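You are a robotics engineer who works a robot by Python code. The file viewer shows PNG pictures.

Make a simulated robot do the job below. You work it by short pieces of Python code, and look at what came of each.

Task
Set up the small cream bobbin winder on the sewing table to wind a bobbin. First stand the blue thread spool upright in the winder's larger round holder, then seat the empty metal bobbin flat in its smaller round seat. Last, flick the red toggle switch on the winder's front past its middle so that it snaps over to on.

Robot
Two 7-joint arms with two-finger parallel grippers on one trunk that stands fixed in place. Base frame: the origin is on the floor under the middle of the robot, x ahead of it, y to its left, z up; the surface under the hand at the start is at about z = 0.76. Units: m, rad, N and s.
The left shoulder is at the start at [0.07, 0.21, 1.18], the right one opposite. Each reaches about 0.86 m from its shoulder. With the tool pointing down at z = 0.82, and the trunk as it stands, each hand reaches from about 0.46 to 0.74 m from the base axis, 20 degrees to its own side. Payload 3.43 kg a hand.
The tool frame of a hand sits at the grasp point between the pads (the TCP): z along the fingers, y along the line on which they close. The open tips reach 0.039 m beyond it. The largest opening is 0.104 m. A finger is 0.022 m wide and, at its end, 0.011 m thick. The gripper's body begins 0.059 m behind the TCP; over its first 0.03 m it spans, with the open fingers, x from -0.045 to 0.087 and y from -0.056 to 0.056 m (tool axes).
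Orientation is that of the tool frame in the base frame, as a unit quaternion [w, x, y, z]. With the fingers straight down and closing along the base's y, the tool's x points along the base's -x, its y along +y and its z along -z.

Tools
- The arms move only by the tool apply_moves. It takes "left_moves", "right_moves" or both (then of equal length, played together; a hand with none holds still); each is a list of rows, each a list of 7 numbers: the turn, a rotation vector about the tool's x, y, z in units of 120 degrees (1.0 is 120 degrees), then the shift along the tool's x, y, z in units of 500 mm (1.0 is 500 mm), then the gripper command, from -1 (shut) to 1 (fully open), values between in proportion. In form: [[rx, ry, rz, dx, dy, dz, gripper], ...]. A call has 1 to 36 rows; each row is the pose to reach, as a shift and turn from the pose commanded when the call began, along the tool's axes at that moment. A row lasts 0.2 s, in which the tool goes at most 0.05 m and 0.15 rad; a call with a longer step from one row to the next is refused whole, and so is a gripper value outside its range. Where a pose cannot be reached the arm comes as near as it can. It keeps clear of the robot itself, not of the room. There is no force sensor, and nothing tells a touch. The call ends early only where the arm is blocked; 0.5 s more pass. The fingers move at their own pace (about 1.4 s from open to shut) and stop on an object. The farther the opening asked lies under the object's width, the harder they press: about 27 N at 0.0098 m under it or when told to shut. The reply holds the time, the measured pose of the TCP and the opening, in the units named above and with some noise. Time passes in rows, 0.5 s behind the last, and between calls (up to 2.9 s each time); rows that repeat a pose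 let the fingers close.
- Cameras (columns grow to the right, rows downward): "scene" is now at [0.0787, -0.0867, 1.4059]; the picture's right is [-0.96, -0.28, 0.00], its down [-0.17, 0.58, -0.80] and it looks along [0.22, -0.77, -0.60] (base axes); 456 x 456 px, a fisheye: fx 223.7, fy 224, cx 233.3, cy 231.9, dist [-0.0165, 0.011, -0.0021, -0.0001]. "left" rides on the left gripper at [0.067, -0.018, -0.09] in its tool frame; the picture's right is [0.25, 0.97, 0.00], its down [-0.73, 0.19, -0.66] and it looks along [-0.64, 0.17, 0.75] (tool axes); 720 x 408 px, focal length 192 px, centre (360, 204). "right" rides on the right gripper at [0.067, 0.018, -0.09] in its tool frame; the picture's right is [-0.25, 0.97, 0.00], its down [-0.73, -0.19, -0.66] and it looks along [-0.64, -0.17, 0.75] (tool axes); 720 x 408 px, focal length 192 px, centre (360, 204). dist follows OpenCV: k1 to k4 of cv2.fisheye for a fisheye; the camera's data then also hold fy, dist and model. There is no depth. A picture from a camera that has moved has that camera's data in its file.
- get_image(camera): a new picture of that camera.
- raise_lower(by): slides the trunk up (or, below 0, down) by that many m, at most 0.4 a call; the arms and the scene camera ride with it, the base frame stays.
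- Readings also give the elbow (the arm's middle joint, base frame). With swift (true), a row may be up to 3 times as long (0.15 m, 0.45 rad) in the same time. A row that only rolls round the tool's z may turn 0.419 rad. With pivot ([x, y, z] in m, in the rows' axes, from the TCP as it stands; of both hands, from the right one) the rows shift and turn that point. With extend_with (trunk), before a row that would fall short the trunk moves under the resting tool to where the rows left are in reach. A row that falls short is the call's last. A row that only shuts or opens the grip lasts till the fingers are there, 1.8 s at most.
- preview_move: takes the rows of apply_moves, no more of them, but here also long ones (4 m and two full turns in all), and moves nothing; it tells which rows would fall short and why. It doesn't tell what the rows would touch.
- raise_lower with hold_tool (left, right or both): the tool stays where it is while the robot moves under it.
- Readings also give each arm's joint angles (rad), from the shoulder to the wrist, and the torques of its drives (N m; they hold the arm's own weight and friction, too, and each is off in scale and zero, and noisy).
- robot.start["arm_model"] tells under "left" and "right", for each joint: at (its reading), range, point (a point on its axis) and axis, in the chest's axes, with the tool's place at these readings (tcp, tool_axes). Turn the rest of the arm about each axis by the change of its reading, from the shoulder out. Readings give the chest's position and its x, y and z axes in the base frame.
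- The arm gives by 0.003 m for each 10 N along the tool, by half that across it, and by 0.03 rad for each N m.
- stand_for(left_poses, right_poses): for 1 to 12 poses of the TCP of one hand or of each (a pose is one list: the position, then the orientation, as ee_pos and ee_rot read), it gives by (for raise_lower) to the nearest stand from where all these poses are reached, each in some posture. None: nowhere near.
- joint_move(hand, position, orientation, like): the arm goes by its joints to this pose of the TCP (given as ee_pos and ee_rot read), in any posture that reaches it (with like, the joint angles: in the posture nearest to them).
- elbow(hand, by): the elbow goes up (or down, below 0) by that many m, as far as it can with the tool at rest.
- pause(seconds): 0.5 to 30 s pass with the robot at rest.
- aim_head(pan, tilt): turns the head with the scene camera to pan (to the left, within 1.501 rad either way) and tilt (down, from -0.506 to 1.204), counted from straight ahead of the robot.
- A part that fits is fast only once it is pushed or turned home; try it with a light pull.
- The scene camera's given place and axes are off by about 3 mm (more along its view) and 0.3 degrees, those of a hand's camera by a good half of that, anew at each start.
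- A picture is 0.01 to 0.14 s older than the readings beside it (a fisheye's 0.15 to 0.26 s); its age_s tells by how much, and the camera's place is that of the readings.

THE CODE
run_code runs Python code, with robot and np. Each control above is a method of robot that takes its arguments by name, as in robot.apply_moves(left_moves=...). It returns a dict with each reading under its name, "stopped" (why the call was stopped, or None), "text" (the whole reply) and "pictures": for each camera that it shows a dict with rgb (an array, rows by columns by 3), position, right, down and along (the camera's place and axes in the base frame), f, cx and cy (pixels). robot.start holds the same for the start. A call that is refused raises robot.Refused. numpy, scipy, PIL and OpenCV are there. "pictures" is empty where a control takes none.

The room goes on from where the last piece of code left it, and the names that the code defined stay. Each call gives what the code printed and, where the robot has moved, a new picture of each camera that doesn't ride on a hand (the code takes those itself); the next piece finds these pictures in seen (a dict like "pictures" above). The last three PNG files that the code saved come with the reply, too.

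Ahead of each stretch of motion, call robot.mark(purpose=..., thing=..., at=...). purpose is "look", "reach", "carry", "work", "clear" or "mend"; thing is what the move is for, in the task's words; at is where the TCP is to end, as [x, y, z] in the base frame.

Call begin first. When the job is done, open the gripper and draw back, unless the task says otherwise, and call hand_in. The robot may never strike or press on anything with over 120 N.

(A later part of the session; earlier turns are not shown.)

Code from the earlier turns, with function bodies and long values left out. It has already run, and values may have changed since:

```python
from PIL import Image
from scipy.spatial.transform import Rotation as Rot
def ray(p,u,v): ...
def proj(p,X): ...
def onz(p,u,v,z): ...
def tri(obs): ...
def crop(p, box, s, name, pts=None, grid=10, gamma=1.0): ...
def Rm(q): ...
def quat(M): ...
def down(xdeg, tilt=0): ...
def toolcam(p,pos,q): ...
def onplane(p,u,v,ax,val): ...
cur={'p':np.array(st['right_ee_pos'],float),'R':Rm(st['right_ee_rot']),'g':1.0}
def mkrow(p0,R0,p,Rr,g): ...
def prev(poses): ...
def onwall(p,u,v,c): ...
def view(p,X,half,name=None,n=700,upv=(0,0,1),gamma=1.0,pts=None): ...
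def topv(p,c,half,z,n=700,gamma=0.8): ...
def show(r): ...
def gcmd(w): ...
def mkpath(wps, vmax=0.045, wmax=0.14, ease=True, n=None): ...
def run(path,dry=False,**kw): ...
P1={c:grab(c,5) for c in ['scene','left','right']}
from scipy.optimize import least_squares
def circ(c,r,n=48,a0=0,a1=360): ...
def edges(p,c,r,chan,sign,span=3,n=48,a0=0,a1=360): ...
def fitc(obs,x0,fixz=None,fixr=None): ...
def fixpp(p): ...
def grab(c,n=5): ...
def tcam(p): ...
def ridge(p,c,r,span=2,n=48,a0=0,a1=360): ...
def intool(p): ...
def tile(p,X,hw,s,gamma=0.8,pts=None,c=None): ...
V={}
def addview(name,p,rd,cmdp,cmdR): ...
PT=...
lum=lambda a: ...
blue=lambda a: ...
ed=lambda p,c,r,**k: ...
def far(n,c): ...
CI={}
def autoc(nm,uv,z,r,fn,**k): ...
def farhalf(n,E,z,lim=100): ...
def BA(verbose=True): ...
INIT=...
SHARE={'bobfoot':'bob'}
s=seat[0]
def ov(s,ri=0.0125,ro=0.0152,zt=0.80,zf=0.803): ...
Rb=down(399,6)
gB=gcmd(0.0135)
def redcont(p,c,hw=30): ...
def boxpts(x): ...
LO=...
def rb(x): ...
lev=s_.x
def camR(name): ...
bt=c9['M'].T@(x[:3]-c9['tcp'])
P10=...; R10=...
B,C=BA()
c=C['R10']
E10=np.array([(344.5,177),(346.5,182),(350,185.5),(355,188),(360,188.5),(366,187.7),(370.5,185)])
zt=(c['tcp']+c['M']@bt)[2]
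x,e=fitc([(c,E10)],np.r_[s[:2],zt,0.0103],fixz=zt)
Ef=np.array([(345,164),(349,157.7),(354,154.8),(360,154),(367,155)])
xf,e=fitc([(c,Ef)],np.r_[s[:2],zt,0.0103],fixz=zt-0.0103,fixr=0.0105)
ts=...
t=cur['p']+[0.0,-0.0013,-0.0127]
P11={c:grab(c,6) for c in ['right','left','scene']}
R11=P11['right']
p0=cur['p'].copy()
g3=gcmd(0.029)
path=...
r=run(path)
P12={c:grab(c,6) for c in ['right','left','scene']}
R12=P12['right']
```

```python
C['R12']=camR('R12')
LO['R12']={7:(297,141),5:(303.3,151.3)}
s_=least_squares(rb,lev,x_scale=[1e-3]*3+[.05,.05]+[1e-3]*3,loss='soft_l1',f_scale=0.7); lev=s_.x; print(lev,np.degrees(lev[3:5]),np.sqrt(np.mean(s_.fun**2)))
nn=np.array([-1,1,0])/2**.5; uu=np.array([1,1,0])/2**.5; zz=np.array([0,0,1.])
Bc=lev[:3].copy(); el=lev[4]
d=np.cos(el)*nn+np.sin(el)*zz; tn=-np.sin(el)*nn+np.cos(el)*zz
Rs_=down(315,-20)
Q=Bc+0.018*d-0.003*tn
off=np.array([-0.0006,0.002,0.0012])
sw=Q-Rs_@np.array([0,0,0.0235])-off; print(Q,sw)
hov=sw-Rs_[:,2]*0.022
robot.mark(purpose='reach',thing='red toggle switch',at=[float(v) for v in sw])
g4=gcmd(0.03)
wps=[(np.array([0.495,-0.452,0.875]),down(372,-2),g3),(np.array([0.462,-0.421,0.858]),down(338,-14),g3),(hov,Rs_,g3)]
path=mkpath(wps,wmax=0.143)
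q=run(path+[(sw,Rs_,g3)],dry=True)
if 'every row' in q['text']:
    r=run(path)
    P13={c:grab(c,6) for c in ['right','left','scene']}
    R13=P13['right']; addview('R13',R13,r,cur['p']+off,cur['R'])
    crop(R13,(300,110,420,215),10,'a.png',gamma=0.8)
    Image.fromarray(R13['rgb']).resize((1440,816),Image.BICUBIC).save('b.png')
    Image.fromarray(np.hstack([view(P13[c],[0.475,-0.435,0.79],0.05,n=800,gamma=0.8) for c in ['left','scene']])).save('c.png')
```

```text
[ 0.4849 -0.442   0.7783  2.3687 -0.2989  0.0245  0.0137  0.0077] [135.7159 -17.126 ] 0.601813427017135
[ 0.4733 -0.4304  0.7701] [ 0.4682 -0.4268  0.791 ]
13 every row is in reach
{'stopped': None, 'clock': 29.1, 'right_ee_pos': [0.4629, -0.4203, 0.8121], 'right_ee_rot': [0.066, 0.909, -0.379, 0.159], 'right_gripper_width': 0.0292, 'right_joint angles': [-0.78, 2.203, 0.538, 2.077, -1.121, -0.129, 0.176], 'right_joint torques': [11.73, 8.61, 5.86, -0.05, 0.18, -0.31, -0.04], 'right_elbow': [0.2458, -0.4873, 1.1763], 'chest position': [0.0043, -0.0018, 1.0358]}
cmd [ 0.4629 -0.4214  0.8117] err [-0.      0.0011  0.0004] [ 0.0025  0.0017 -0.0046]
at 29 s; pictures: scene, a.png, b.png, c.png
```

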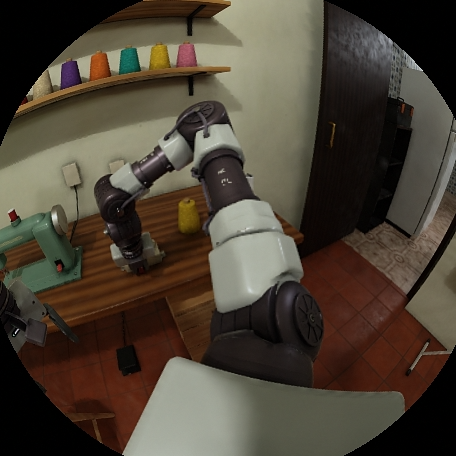

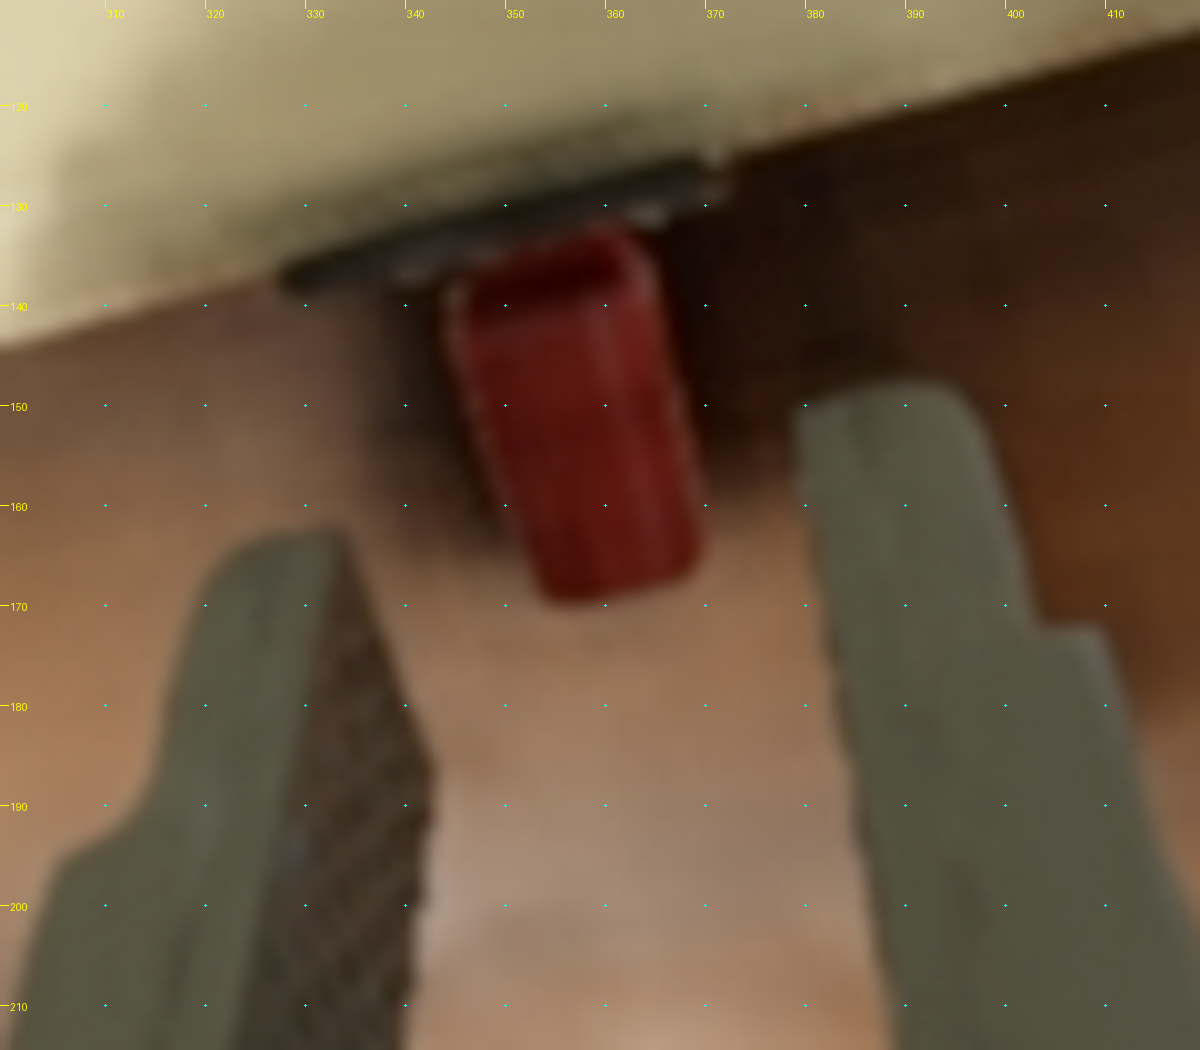

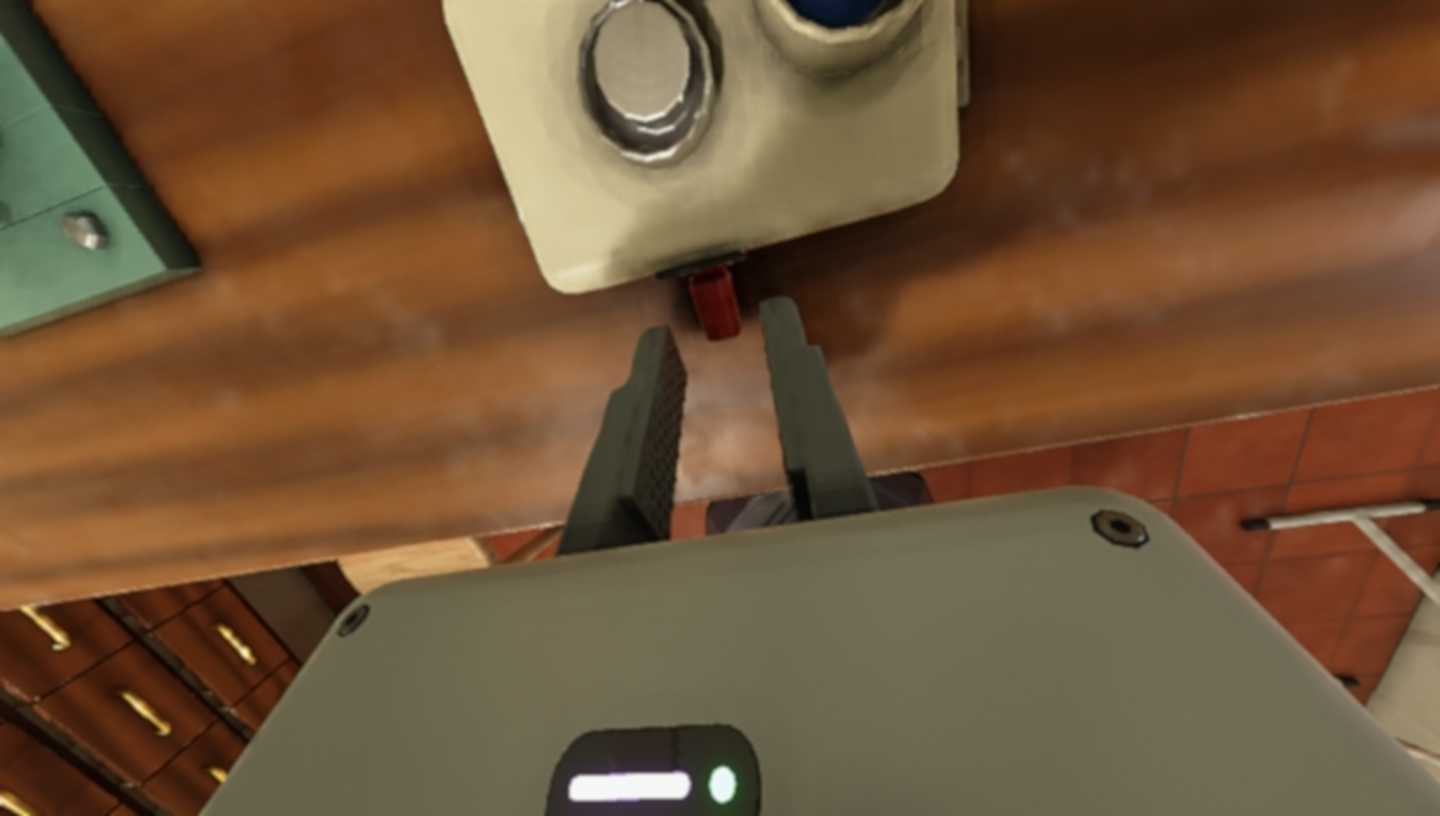

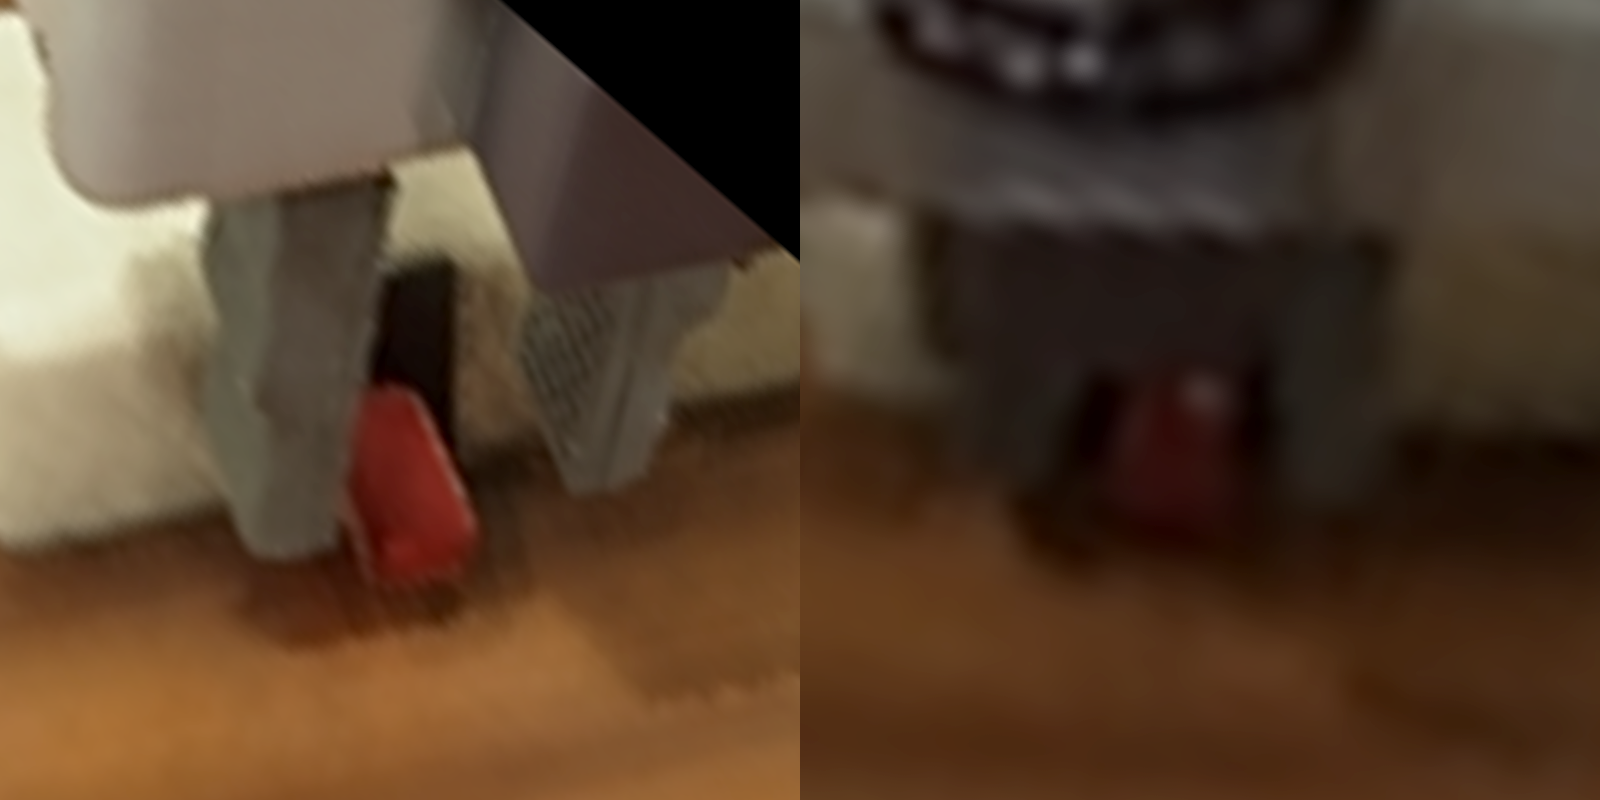

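```python
c=camR('R13'); C['R13']=c
obs={5:(370.3,166.8),7:(353.7,171),1:(365.3,138),3:(343.7,143.3)}
def rr(t): return np.concatenate([proj(c,boxpts(lev)[i]+[t[0],t[1],0])[0]-uv for i,uv in obs.items()])
s2=least_squares(rr,[0,0],x_scale=1e-3); print('lever shift',s2.x,s2.fun)
print('lever corners in tool'); print((c['M'].T@(boxpts(lev)+[*s2.x,0]-c['tcp']).T).T)
sh=np.r_[s2.x,0]+(cur['p']+off-c['tcp']); print('cmd shift',sh)
sw2=sw+sh
piv=Bc+sh-off-0.001*d
def arc(al,ha):
    # lever turned up by al, hand by ha (deg); the pinch point follows the lever
    ax=np.cross(nn,zz); P=piv+0.017*d
    P2=piv+Rot.from_rotvec(ax*np.radians(al)).apply(P-piv); Rr=Rot.from_rotvec(ax*np.radians(ha)).as_matrix()
    return P2+Rr@(sw2-P),Rr@Rs_
gL=gcmd(0.0095)
pin=[(sw2-Rs_[:,2]*0.011,Rs_,g3),(sw2-Rs_[:,2]*0.003,Rs_,g3),(sw2,Rs_,g3),(sw2,Rs_,gL)]
fl=[(*arc(a,h),gL) for a,h in [(7,5.5),(16,13),(24,19),(28,22)]]
print([f[0] for f in fl],fl[-1][1])
q=run(pin+fl,dry=True)
```

```text
lever shift [-0.0009  0.0013] [ 1.2944  1.4132  0.4784  1.4263 -2.0163 -1.1782  0.4024 -1.2376]
lever corners in tool
[[ 0.0165  0.0066  0.0463]
 [ 0.0169  0.0066  0.0386]
 [ 0.0163 -0.0071  0.0462]
 [ 0.0167 -0.007   0.0385]
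 [-0.0079  0.007   0.0451]
 [-0.0075  0.007   0.0374]
 [-0.0081 -0.0067  0.045 ]
 [-0.0077 -0.0067  0.0373]]
cmd shift [-0.0012  0.0014  0.0004]
[array([ 0.468 , -0.4263,  0.7942]), array([ 0.4697, -0.4279,  0.7976]), array([ 0.4713, -0.4295,  0.8004]), array([ 0.4722, -0.4304,  0.8016])] [[ 0.7067 -0.7071 -0.0247]
 [-0.7067 -0.7071  0.0247]
 [-0.0349  0.     -0.9994]]
8 every row is in reach
at 29 s; pictures: scene
```

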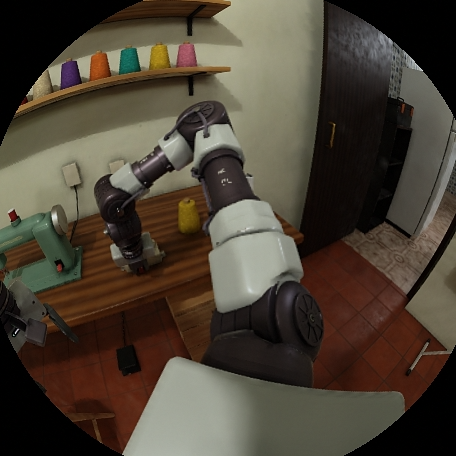

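```python
gL=gcmd(0.008)
pin=[(sw2-Rs_[:,2]*0.011,Rs_,g3),(sw2-Rs_[:,2]*0.003,Rs_,g3),(sw2,Rs_,g3),(sw2,Rs_,gL)]
robot.mark(purpose='reach',thing='red toggle switch',at=[float(v) for v in sw2])
r=run(pin)
P14={c:grab(c,5) for c in ['right','left']}
crop(P14['right'],(300,110,420,215),10,'a.png',gamma=0.7)
view(P14['left'],[0.475,-0.435,0.785],0.04,'c.png',n=800,gamma=0.8);
```

```text
{'stopped': None, 'clock': 30.8, 'right_ee_pos': [0.4674, -0.4242, 0.7925], 'right_ee_rot': [0.066, 0.91, -0.378, 0.159], 'right_gripper_width': 0.0139, 'right_joint angles': [-0.838, 2.201, 0.529, 2.044, -1.077, -0.162, 0.148], 'right_joint torques': [12.03, 8.98, 5.85, -0.29, -0.16, -0.25, 0.06], 'right_elbow': [0.2507, -0.4882, 1.1671], 'chest position': [0.0043, -0.0017, 1.0358]}
cmd [ 0.4671 -0.4254  0.7914] err [0.0003 0.0012 0.0011] [ 0.0023  0.0022 -0.002 ]
at 31 s; pictures: scene, a.png, c.png
```

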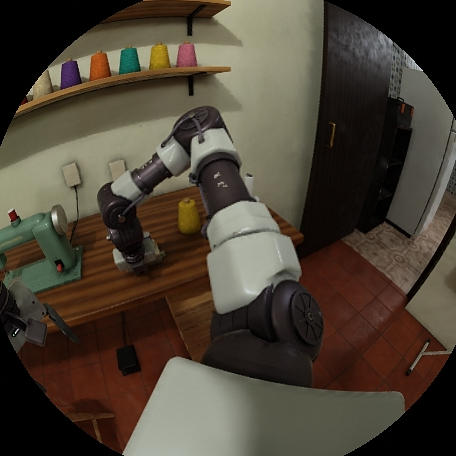

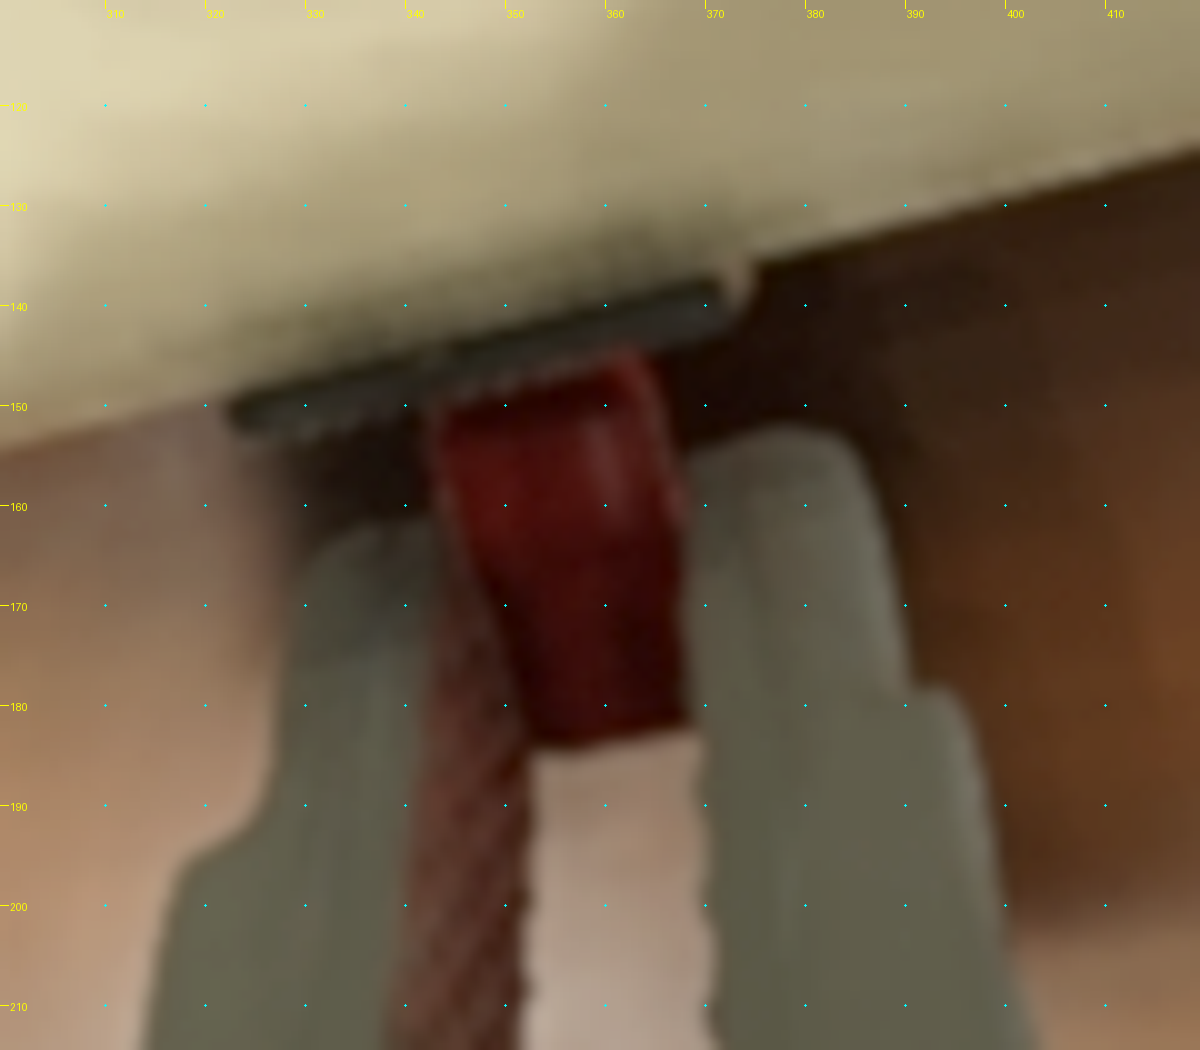

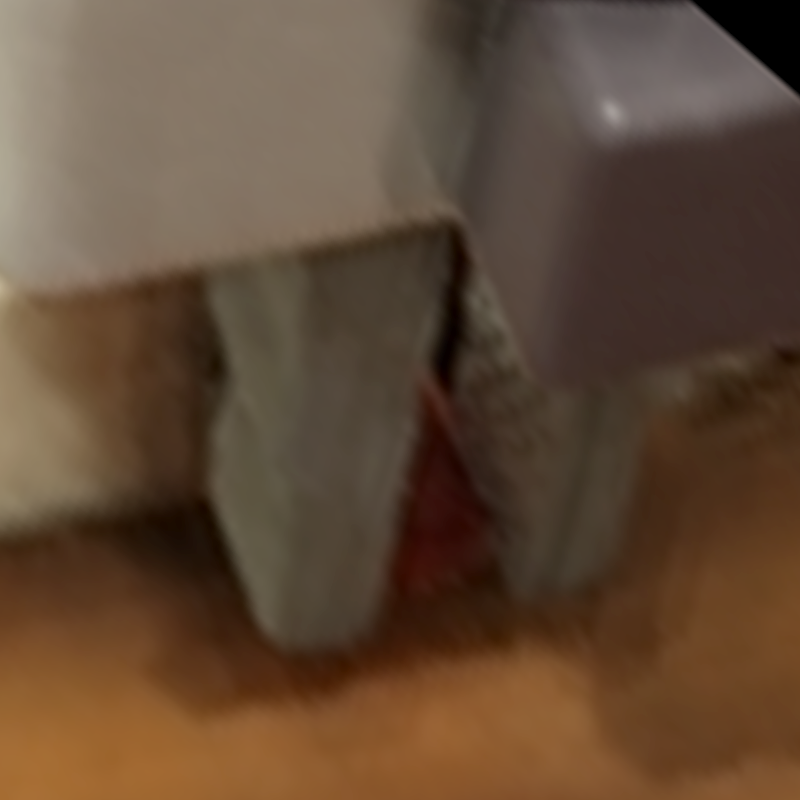

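```python
fl=[(*arc(a,h),gL) for a,h in [(7,6),(16,14),(24,21),(28,24)]]
robot.mark(purpose='work',thing='red toggle switch',at=[float(v) for v in fl[-1][0]])
r=run(fl)
P15={c:grab(c,5) for c in ['right','left']}
crop(P15['right'],(300,110,420,215),10,'a.png',gamma=0.7)
view(P15['left'],[0.475,-0.435,0.785],0.04,'c.png',n=800,gamma=0.8);
Image.fromarray(P15['right']['rgb']).resize((1440,816),Image.BICUBIC).save('b.png')
```

```text
{'stopped': None, 'clock': 32.1, 'right_ee_pos': [0.4724, -0.4295, 0.8045], 'right_ee_rot': [-0.015, 0.924, -0.382, -0.032], 'right_gripper_width': 0.0139, 'right_joint angles': [-0.888, 2.229, 0.557, 1.66, -1.105, 0.421, -0.164], 'right_joint torques': [12.32, 8.25, 4.76, -0.03, -0.72, 0.42, -0.1], 'right_elbow': [0.2658, -0.4798, 1.1592], 'chest position': [0.0047, -0.0018, 1.0361]}
cmd [ 0.4727 -0.4309  0.8017] err [-0.0003  0.0014  0.0028] [ 0.0029 -0.0018  0.0012]
at 38 s; pictures: scene, a.png, c.png, b.png
```

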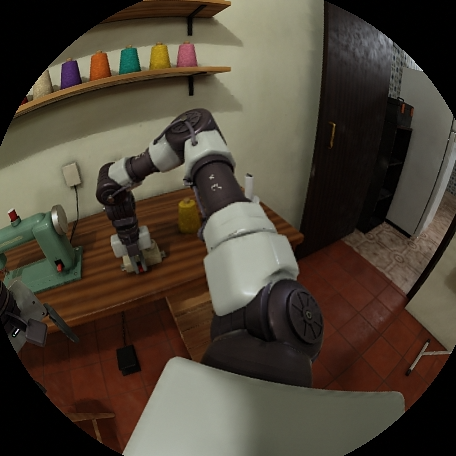

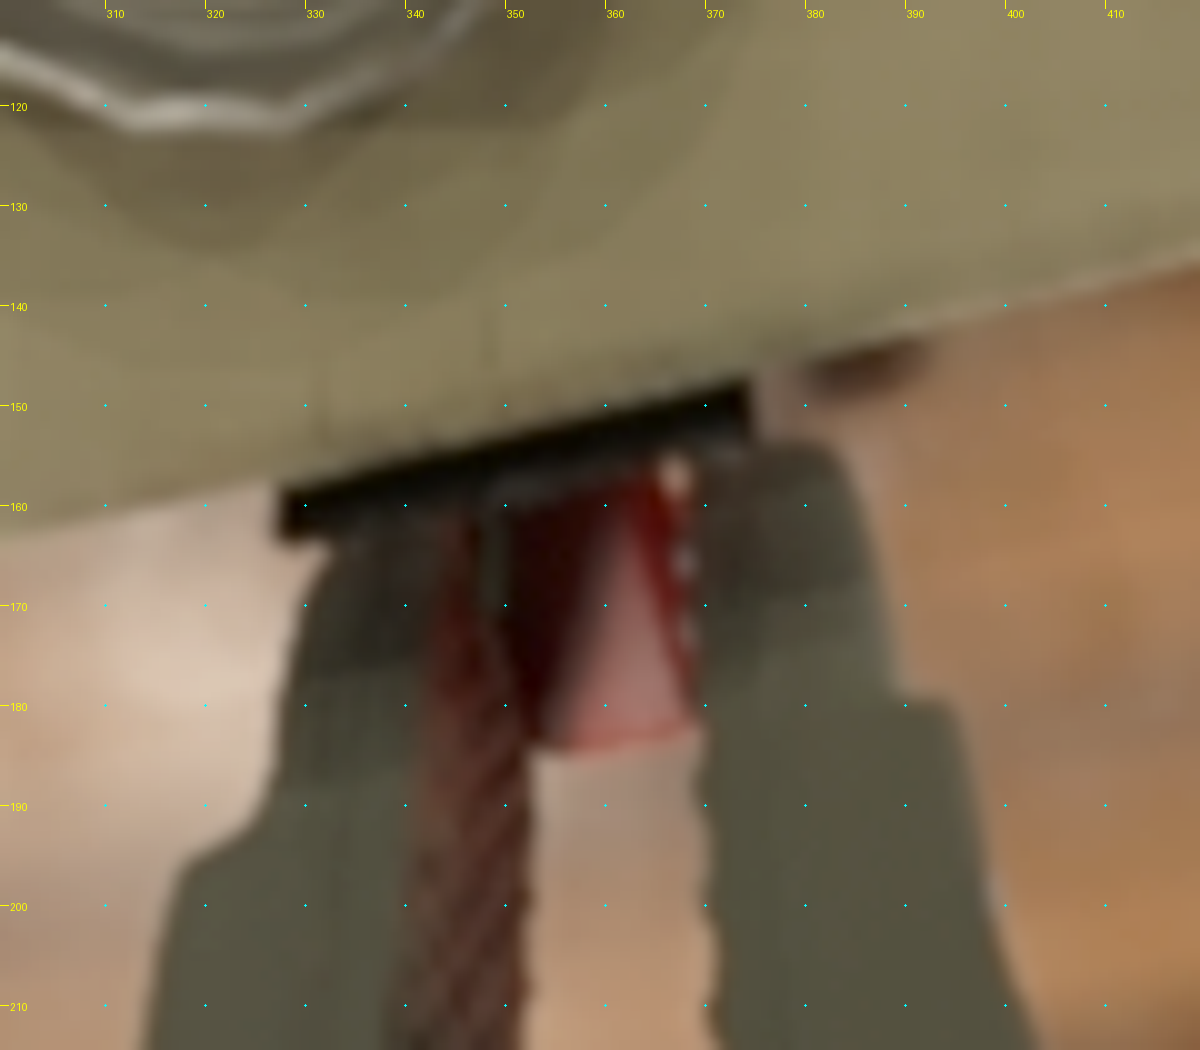

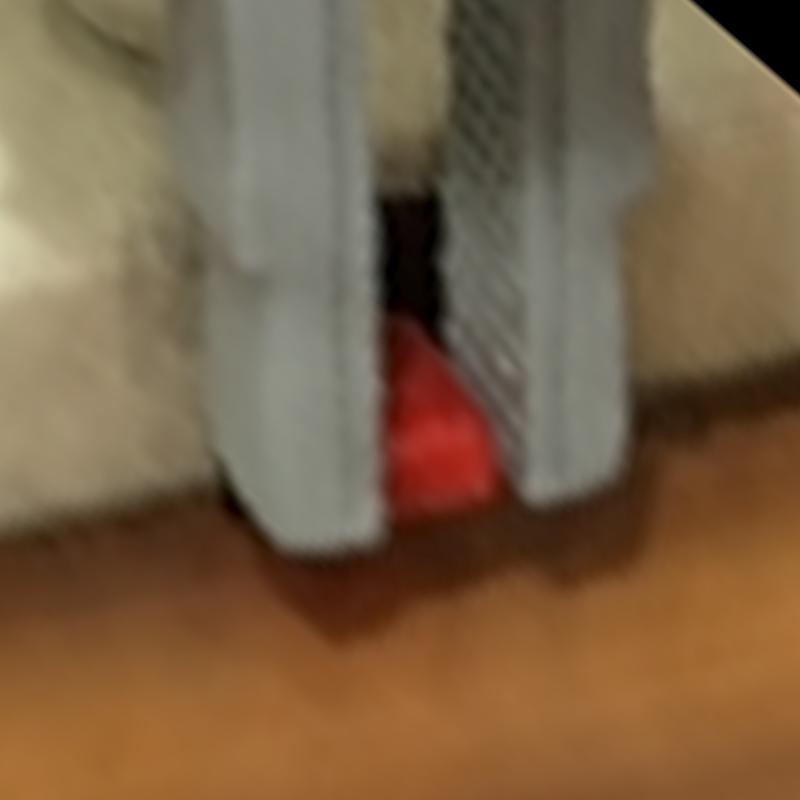

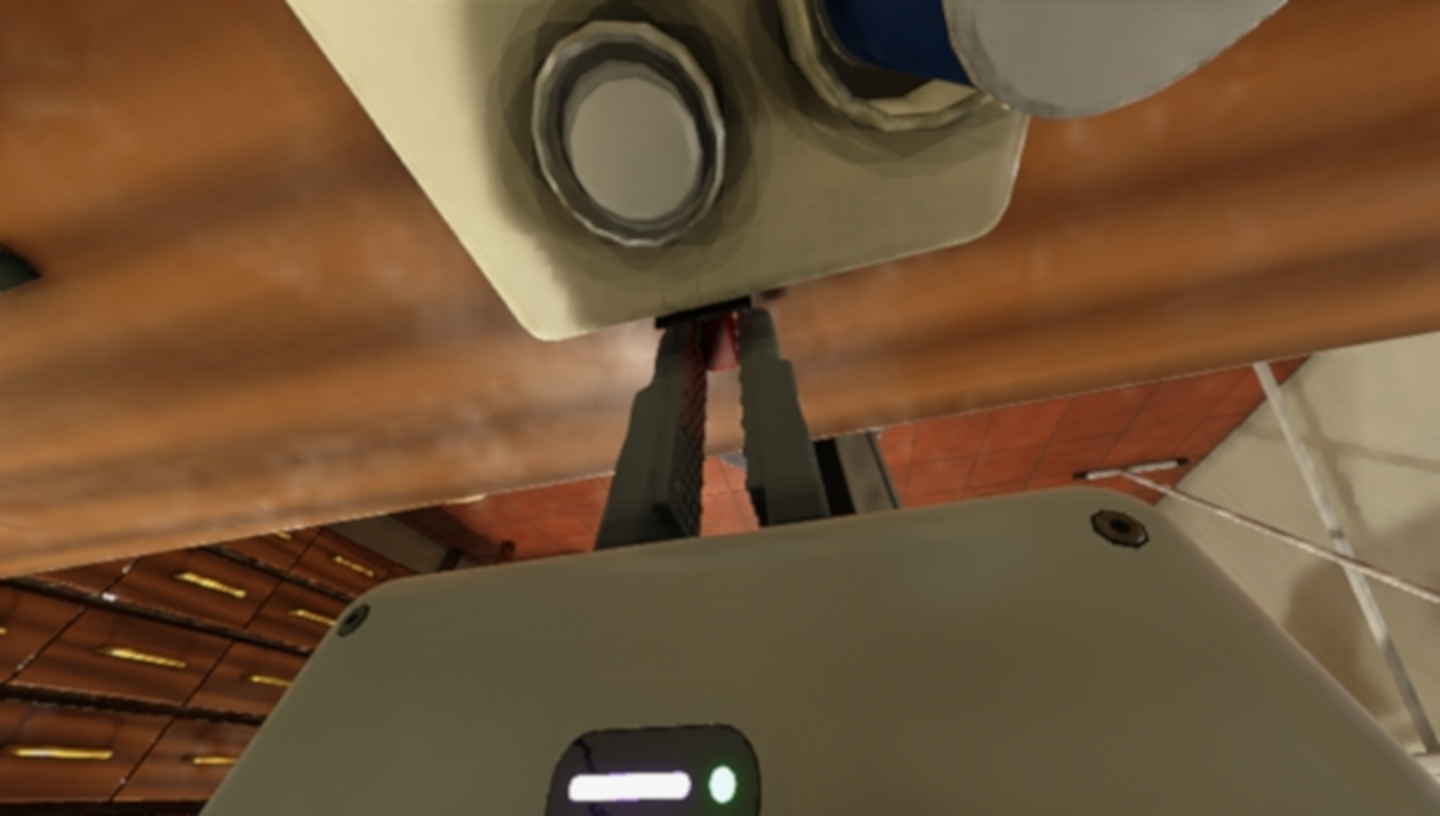

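```python
robot.mark(purpose='clear',thing='red toggle switch',at=[0.43,-0.39,0.93])
r=run([(cur['p'].copy(),cur['R'].copy(),gcmd(0.036))])
P16={c:grab(c,5) for c in ['right','left']}
crop(P16['right'],(300,110,420,215),10,'a.png',gamma=0.7)
view(P16['left'],[0.475,-0.435,0.785],0.04,'c.png',n=800,gamma=0.8);
Image.fromarray(P16['right']['rgb']).resize((1440,816),Image.BICUBIC).save('b.png')
```

```text
{'stopped': None, 'clock': 39.3, 'right_ee_pos': [0.4717, -0.4304, 0.8029], 'right_ee_rot': [-0.016, 0.924, -0.381, -0.034], 'right_gripper_width': 0.0356, 'right_joint angles': [-0.888, 2.227, 0.557, 1.66, -1.105, 0.424, -0.166], 'right_joint torques': [13.44, 9.35, 6.07, -1.02, 0.24, 0.0, 0.03], 'right_elbow': [0.2658, -0.4798, 1.1592], 'chest position': [0.0044, -0.0019, 1.0361]}
cmd [ 0.4727 -0.4309  0.8017] err [-0.001   0.0005  0.0012] [0.0063 0.0011 0.0031]
at 45 s; pictures: scene, a.png, c.png, b.png
```

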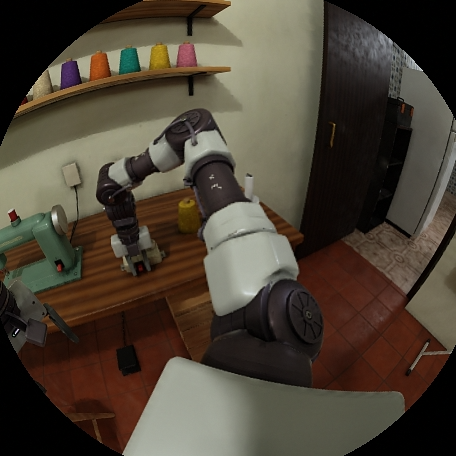

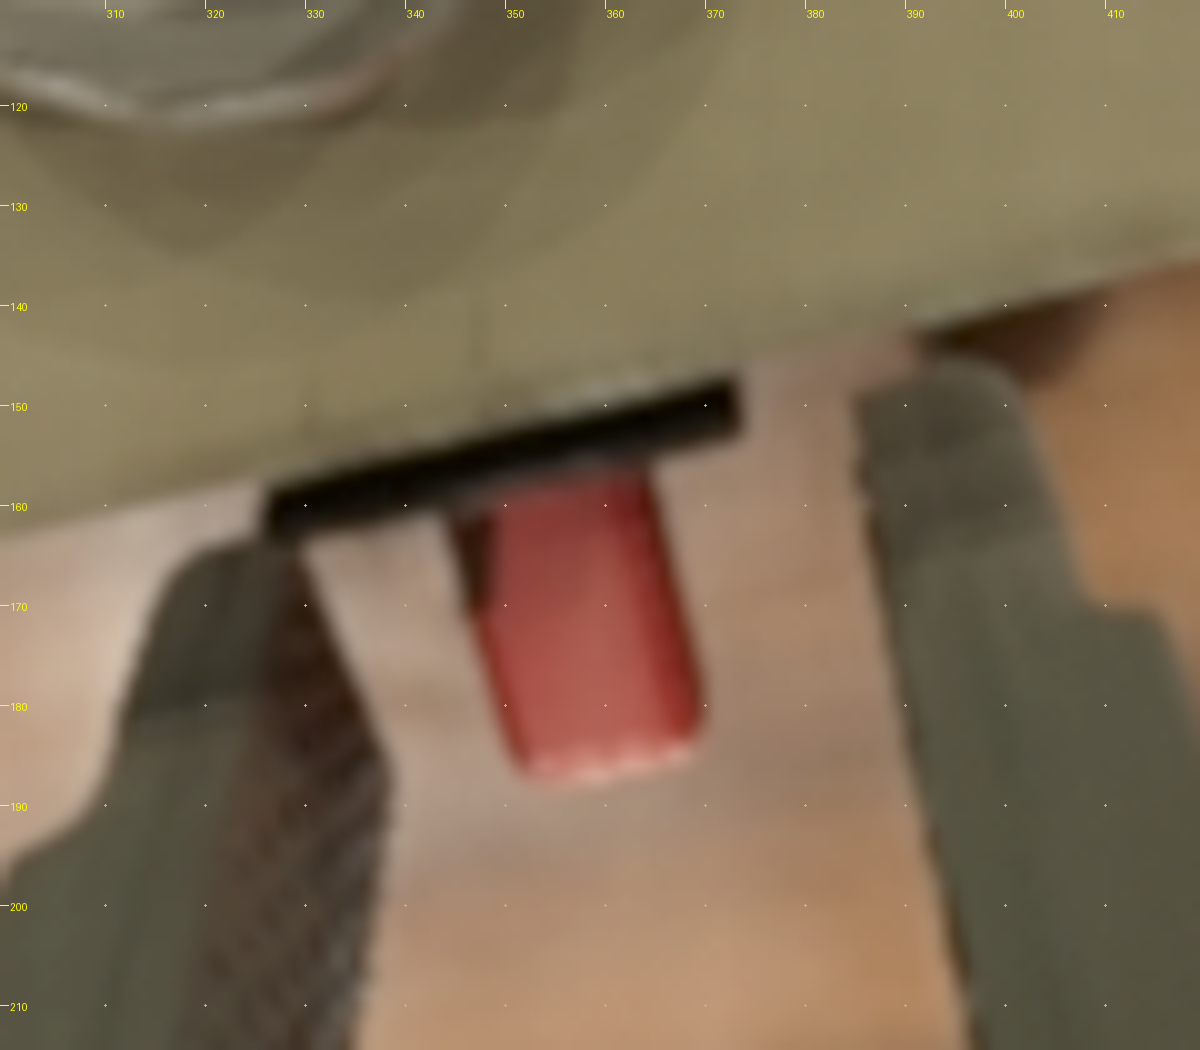

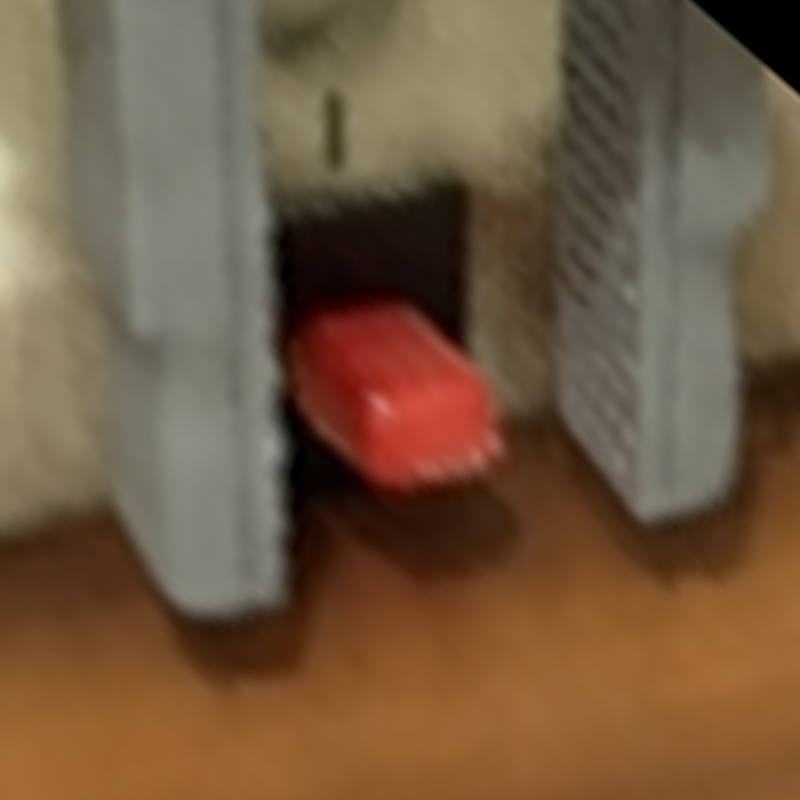

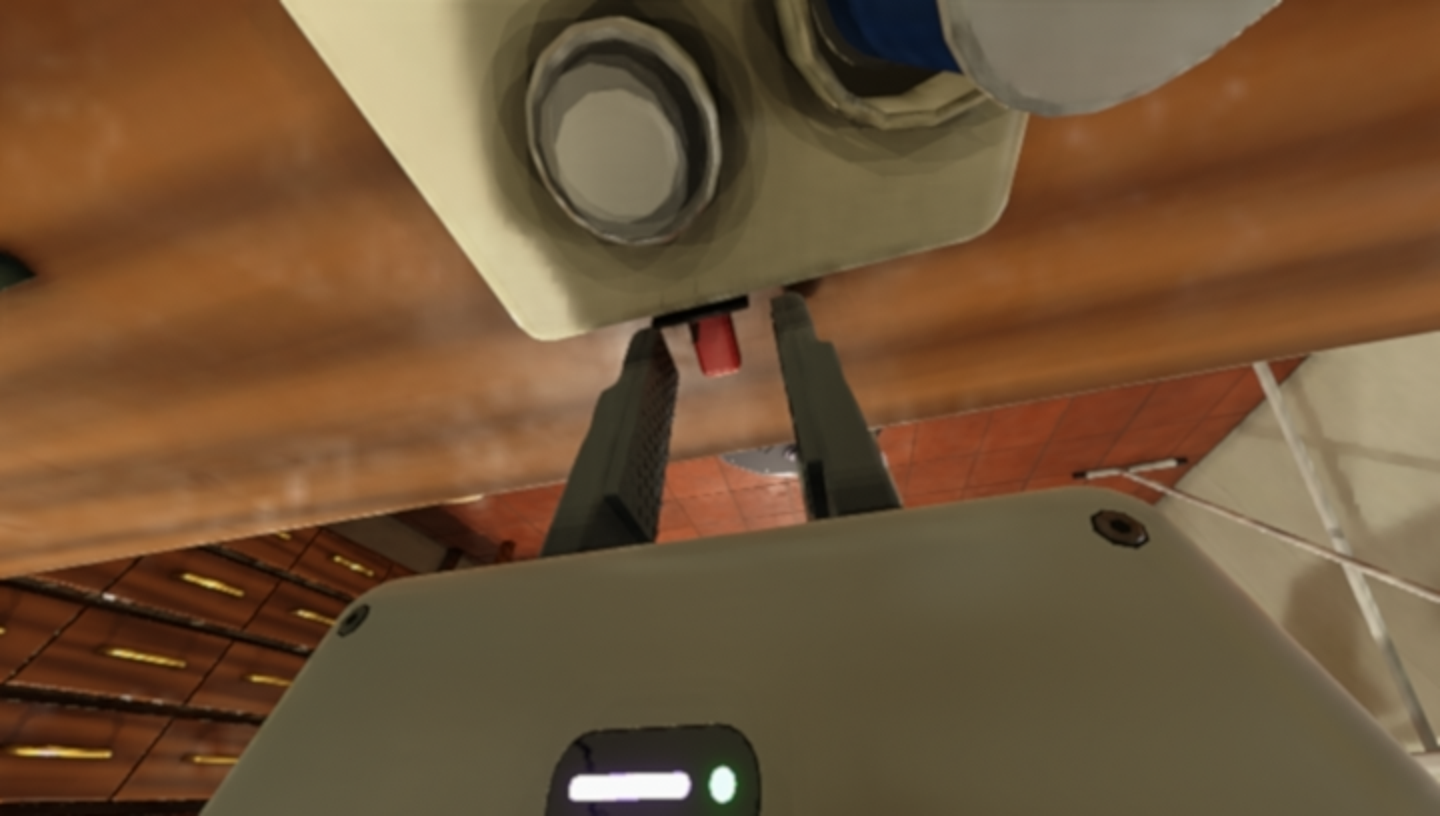

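```python
p0=cur['p'].copy(); R0_=cur['R'].copy()
robot.mark(purpose='clear',thing='red toggle switch',at=[0.425,-0.39,0.94])
path=mkpath([(p0+0.012*nn+[0,0,0.03],R0_,gcmd(0.045)),(np.array([0.425,-0.39,0.94]),down(315),1.0)],vmax=0.04)
r=run(path)
P17={c:grab(c,1) for c in ['right','left','scene']}
Image.fromarray(np.hstack([view(P17[c],[0.495,-0.475,0.805],0.08,n=600,gamma=0.8) for c in ['scene','left','right']])).save('a.png')
Image.fromarray(P17['right']['rgb']).resize((1440,816),Image.BICUBIC).save('b.png')
ims=[]
for i in range(4):
    p=grab('right',1); ims.append(view(p,[0.5163,-0.4742,0.812],0.025,n=400,gamma=0.8))
Image.fromarray(np.hstack(ims)).save('c.png')
```

```text
{'stopped': None, 'clock': 47.2, 'right_ee_pos': [0.4248, -0.3895, 0.9407], 'right_ee_rot': [0.0, 0.924, -0.383, 0.001], 'right_gripper_width': 0.1038, 'right_joint angles': [-0.433, 2.292, 0.499, 1.941, -1.258, 0.567, 0.014], 'right_joint torques': [10.8, 10.98, 5.93, -1.48, 0.31, -0.05, 0.02], 'right_elbow': [0.1955, -0.4672, 1.2475], 'chest position': [0.004, -0.0025, 1.035]}
cmd [ 0.425 -0.39   0.94 ] err [-0.0002  0.0005  0.0007] [-0.0008 -0.0018 -0.0005]
at 53 s; pictures: scene, a.png, b.png, c.png
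```

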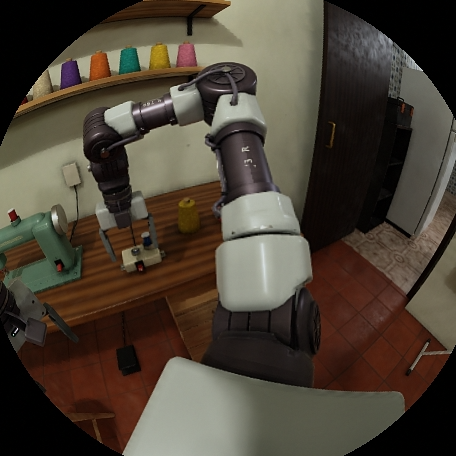

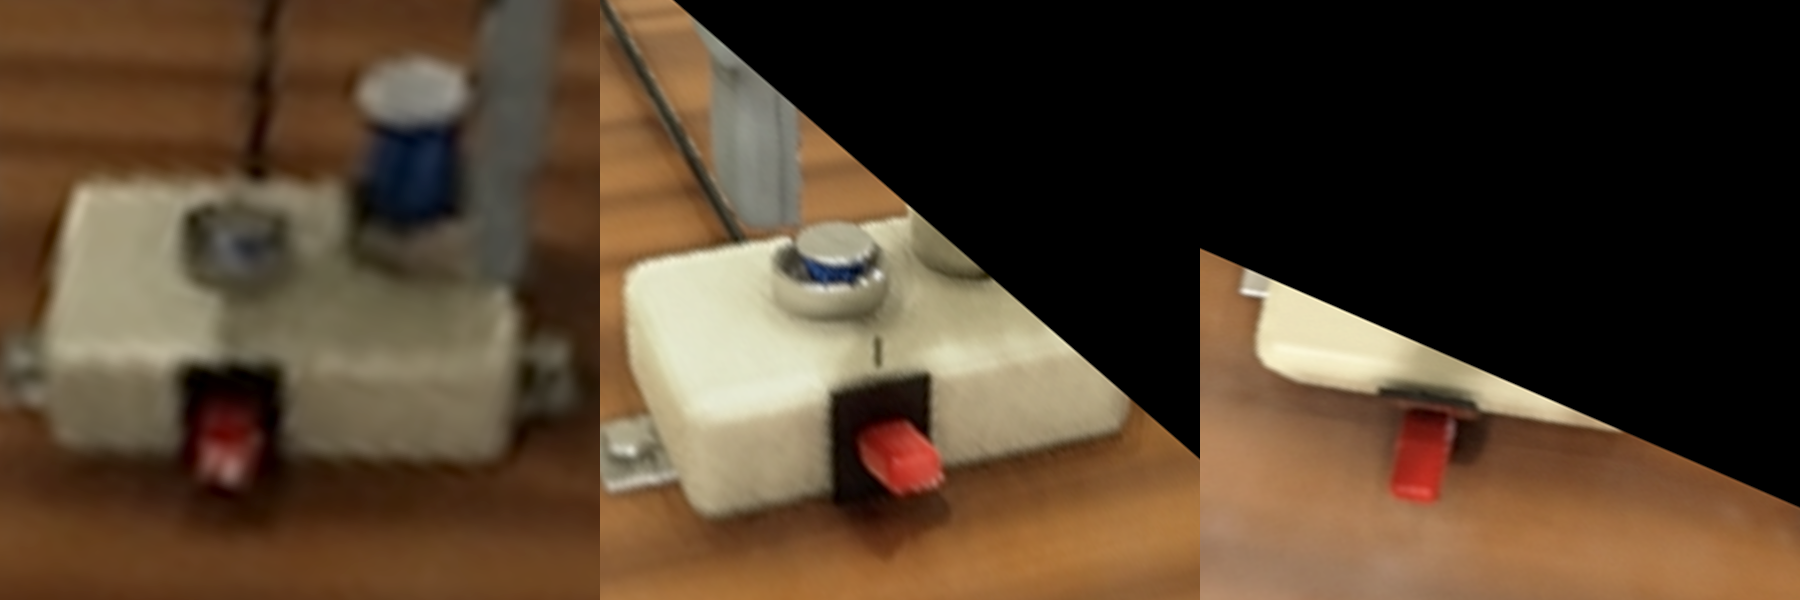

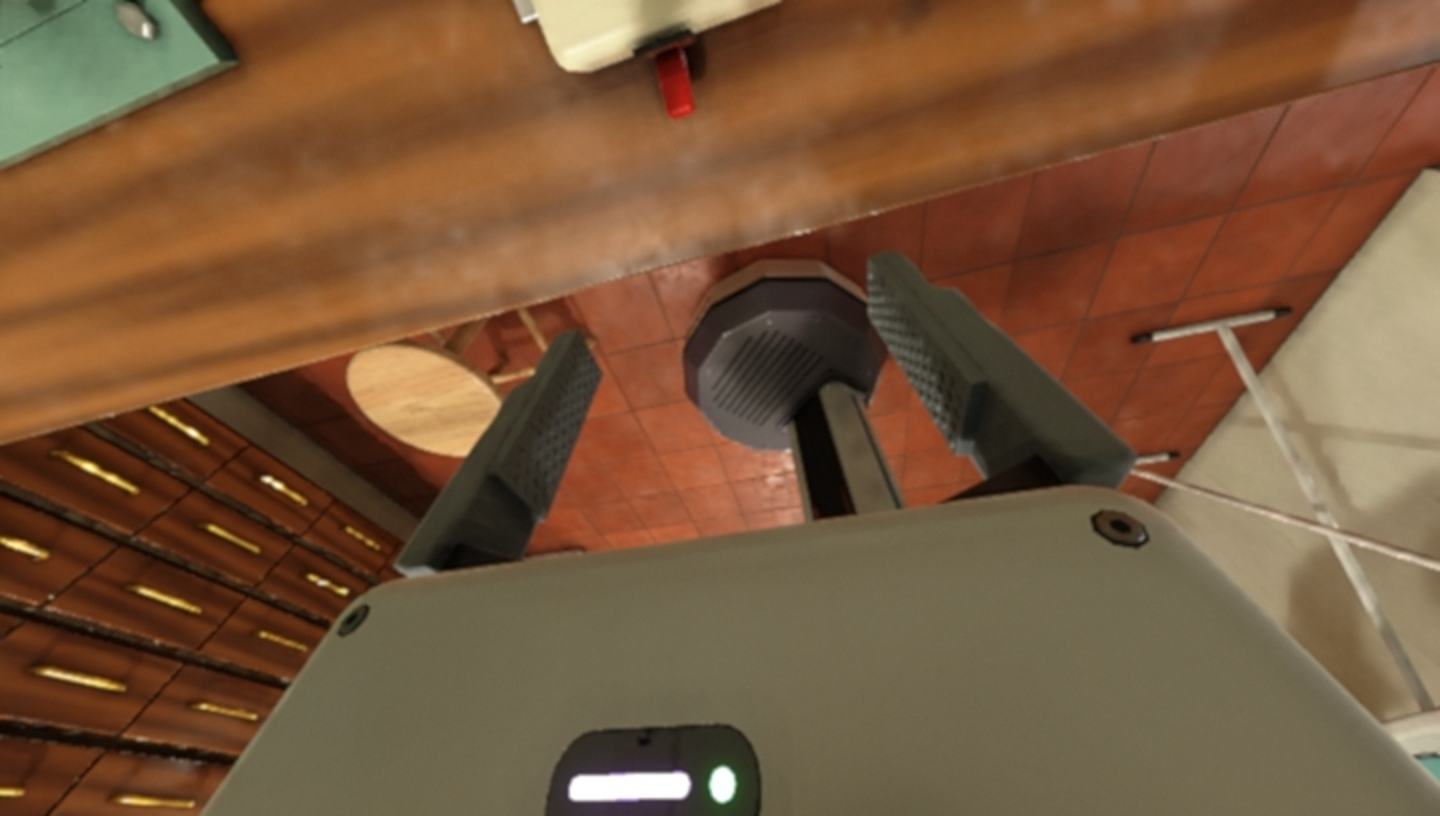

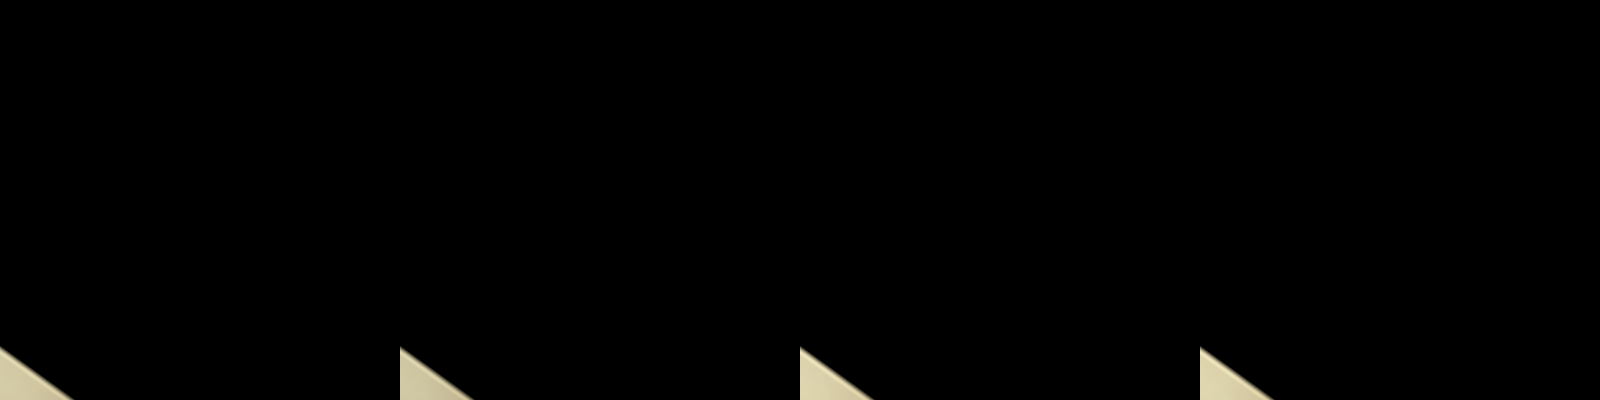

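```python
pS=grab('scene',1); pL=grab('left',1)
cp=np.vstack([circ([0.4305,-0.7006,0.867],0.03),circ([0.4305,-0.7006,0.772],0.044)])
Image.fromarray(np.hstack([view(P1['scene'],[0.44,-0.68,0.82],0.13,n=600,gamma=0.8,pts=cp),view(pS,[0.44,-0.68,0.82],0.13,n=600,gamma=0.8,pts=cp),view(pL,[0.5,-0.46,0.80],0.05,n=600,gamma=0.8)])).save('a.png')
```

```text
at 57 s; pictures: a.png
```

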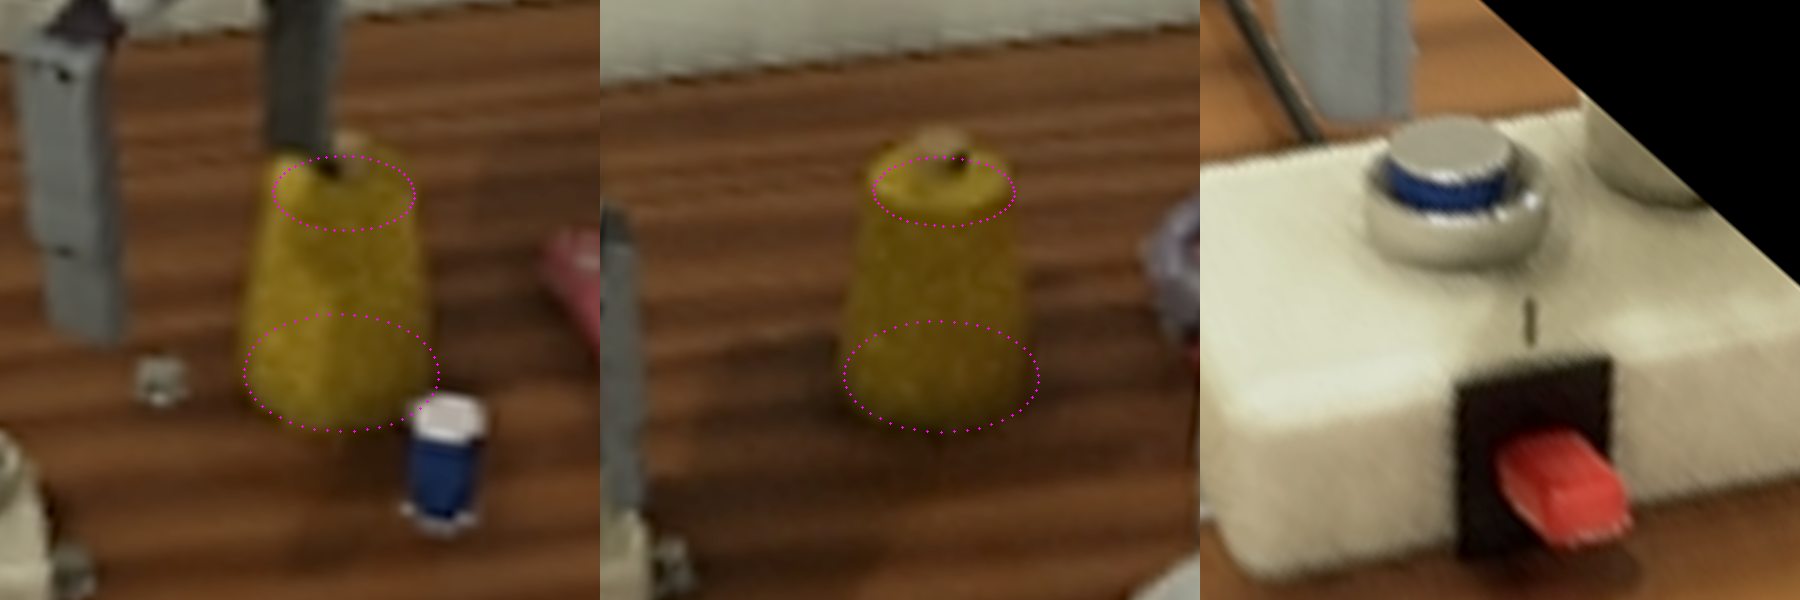

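Request:
hand_in()

```text
Handed in.
```

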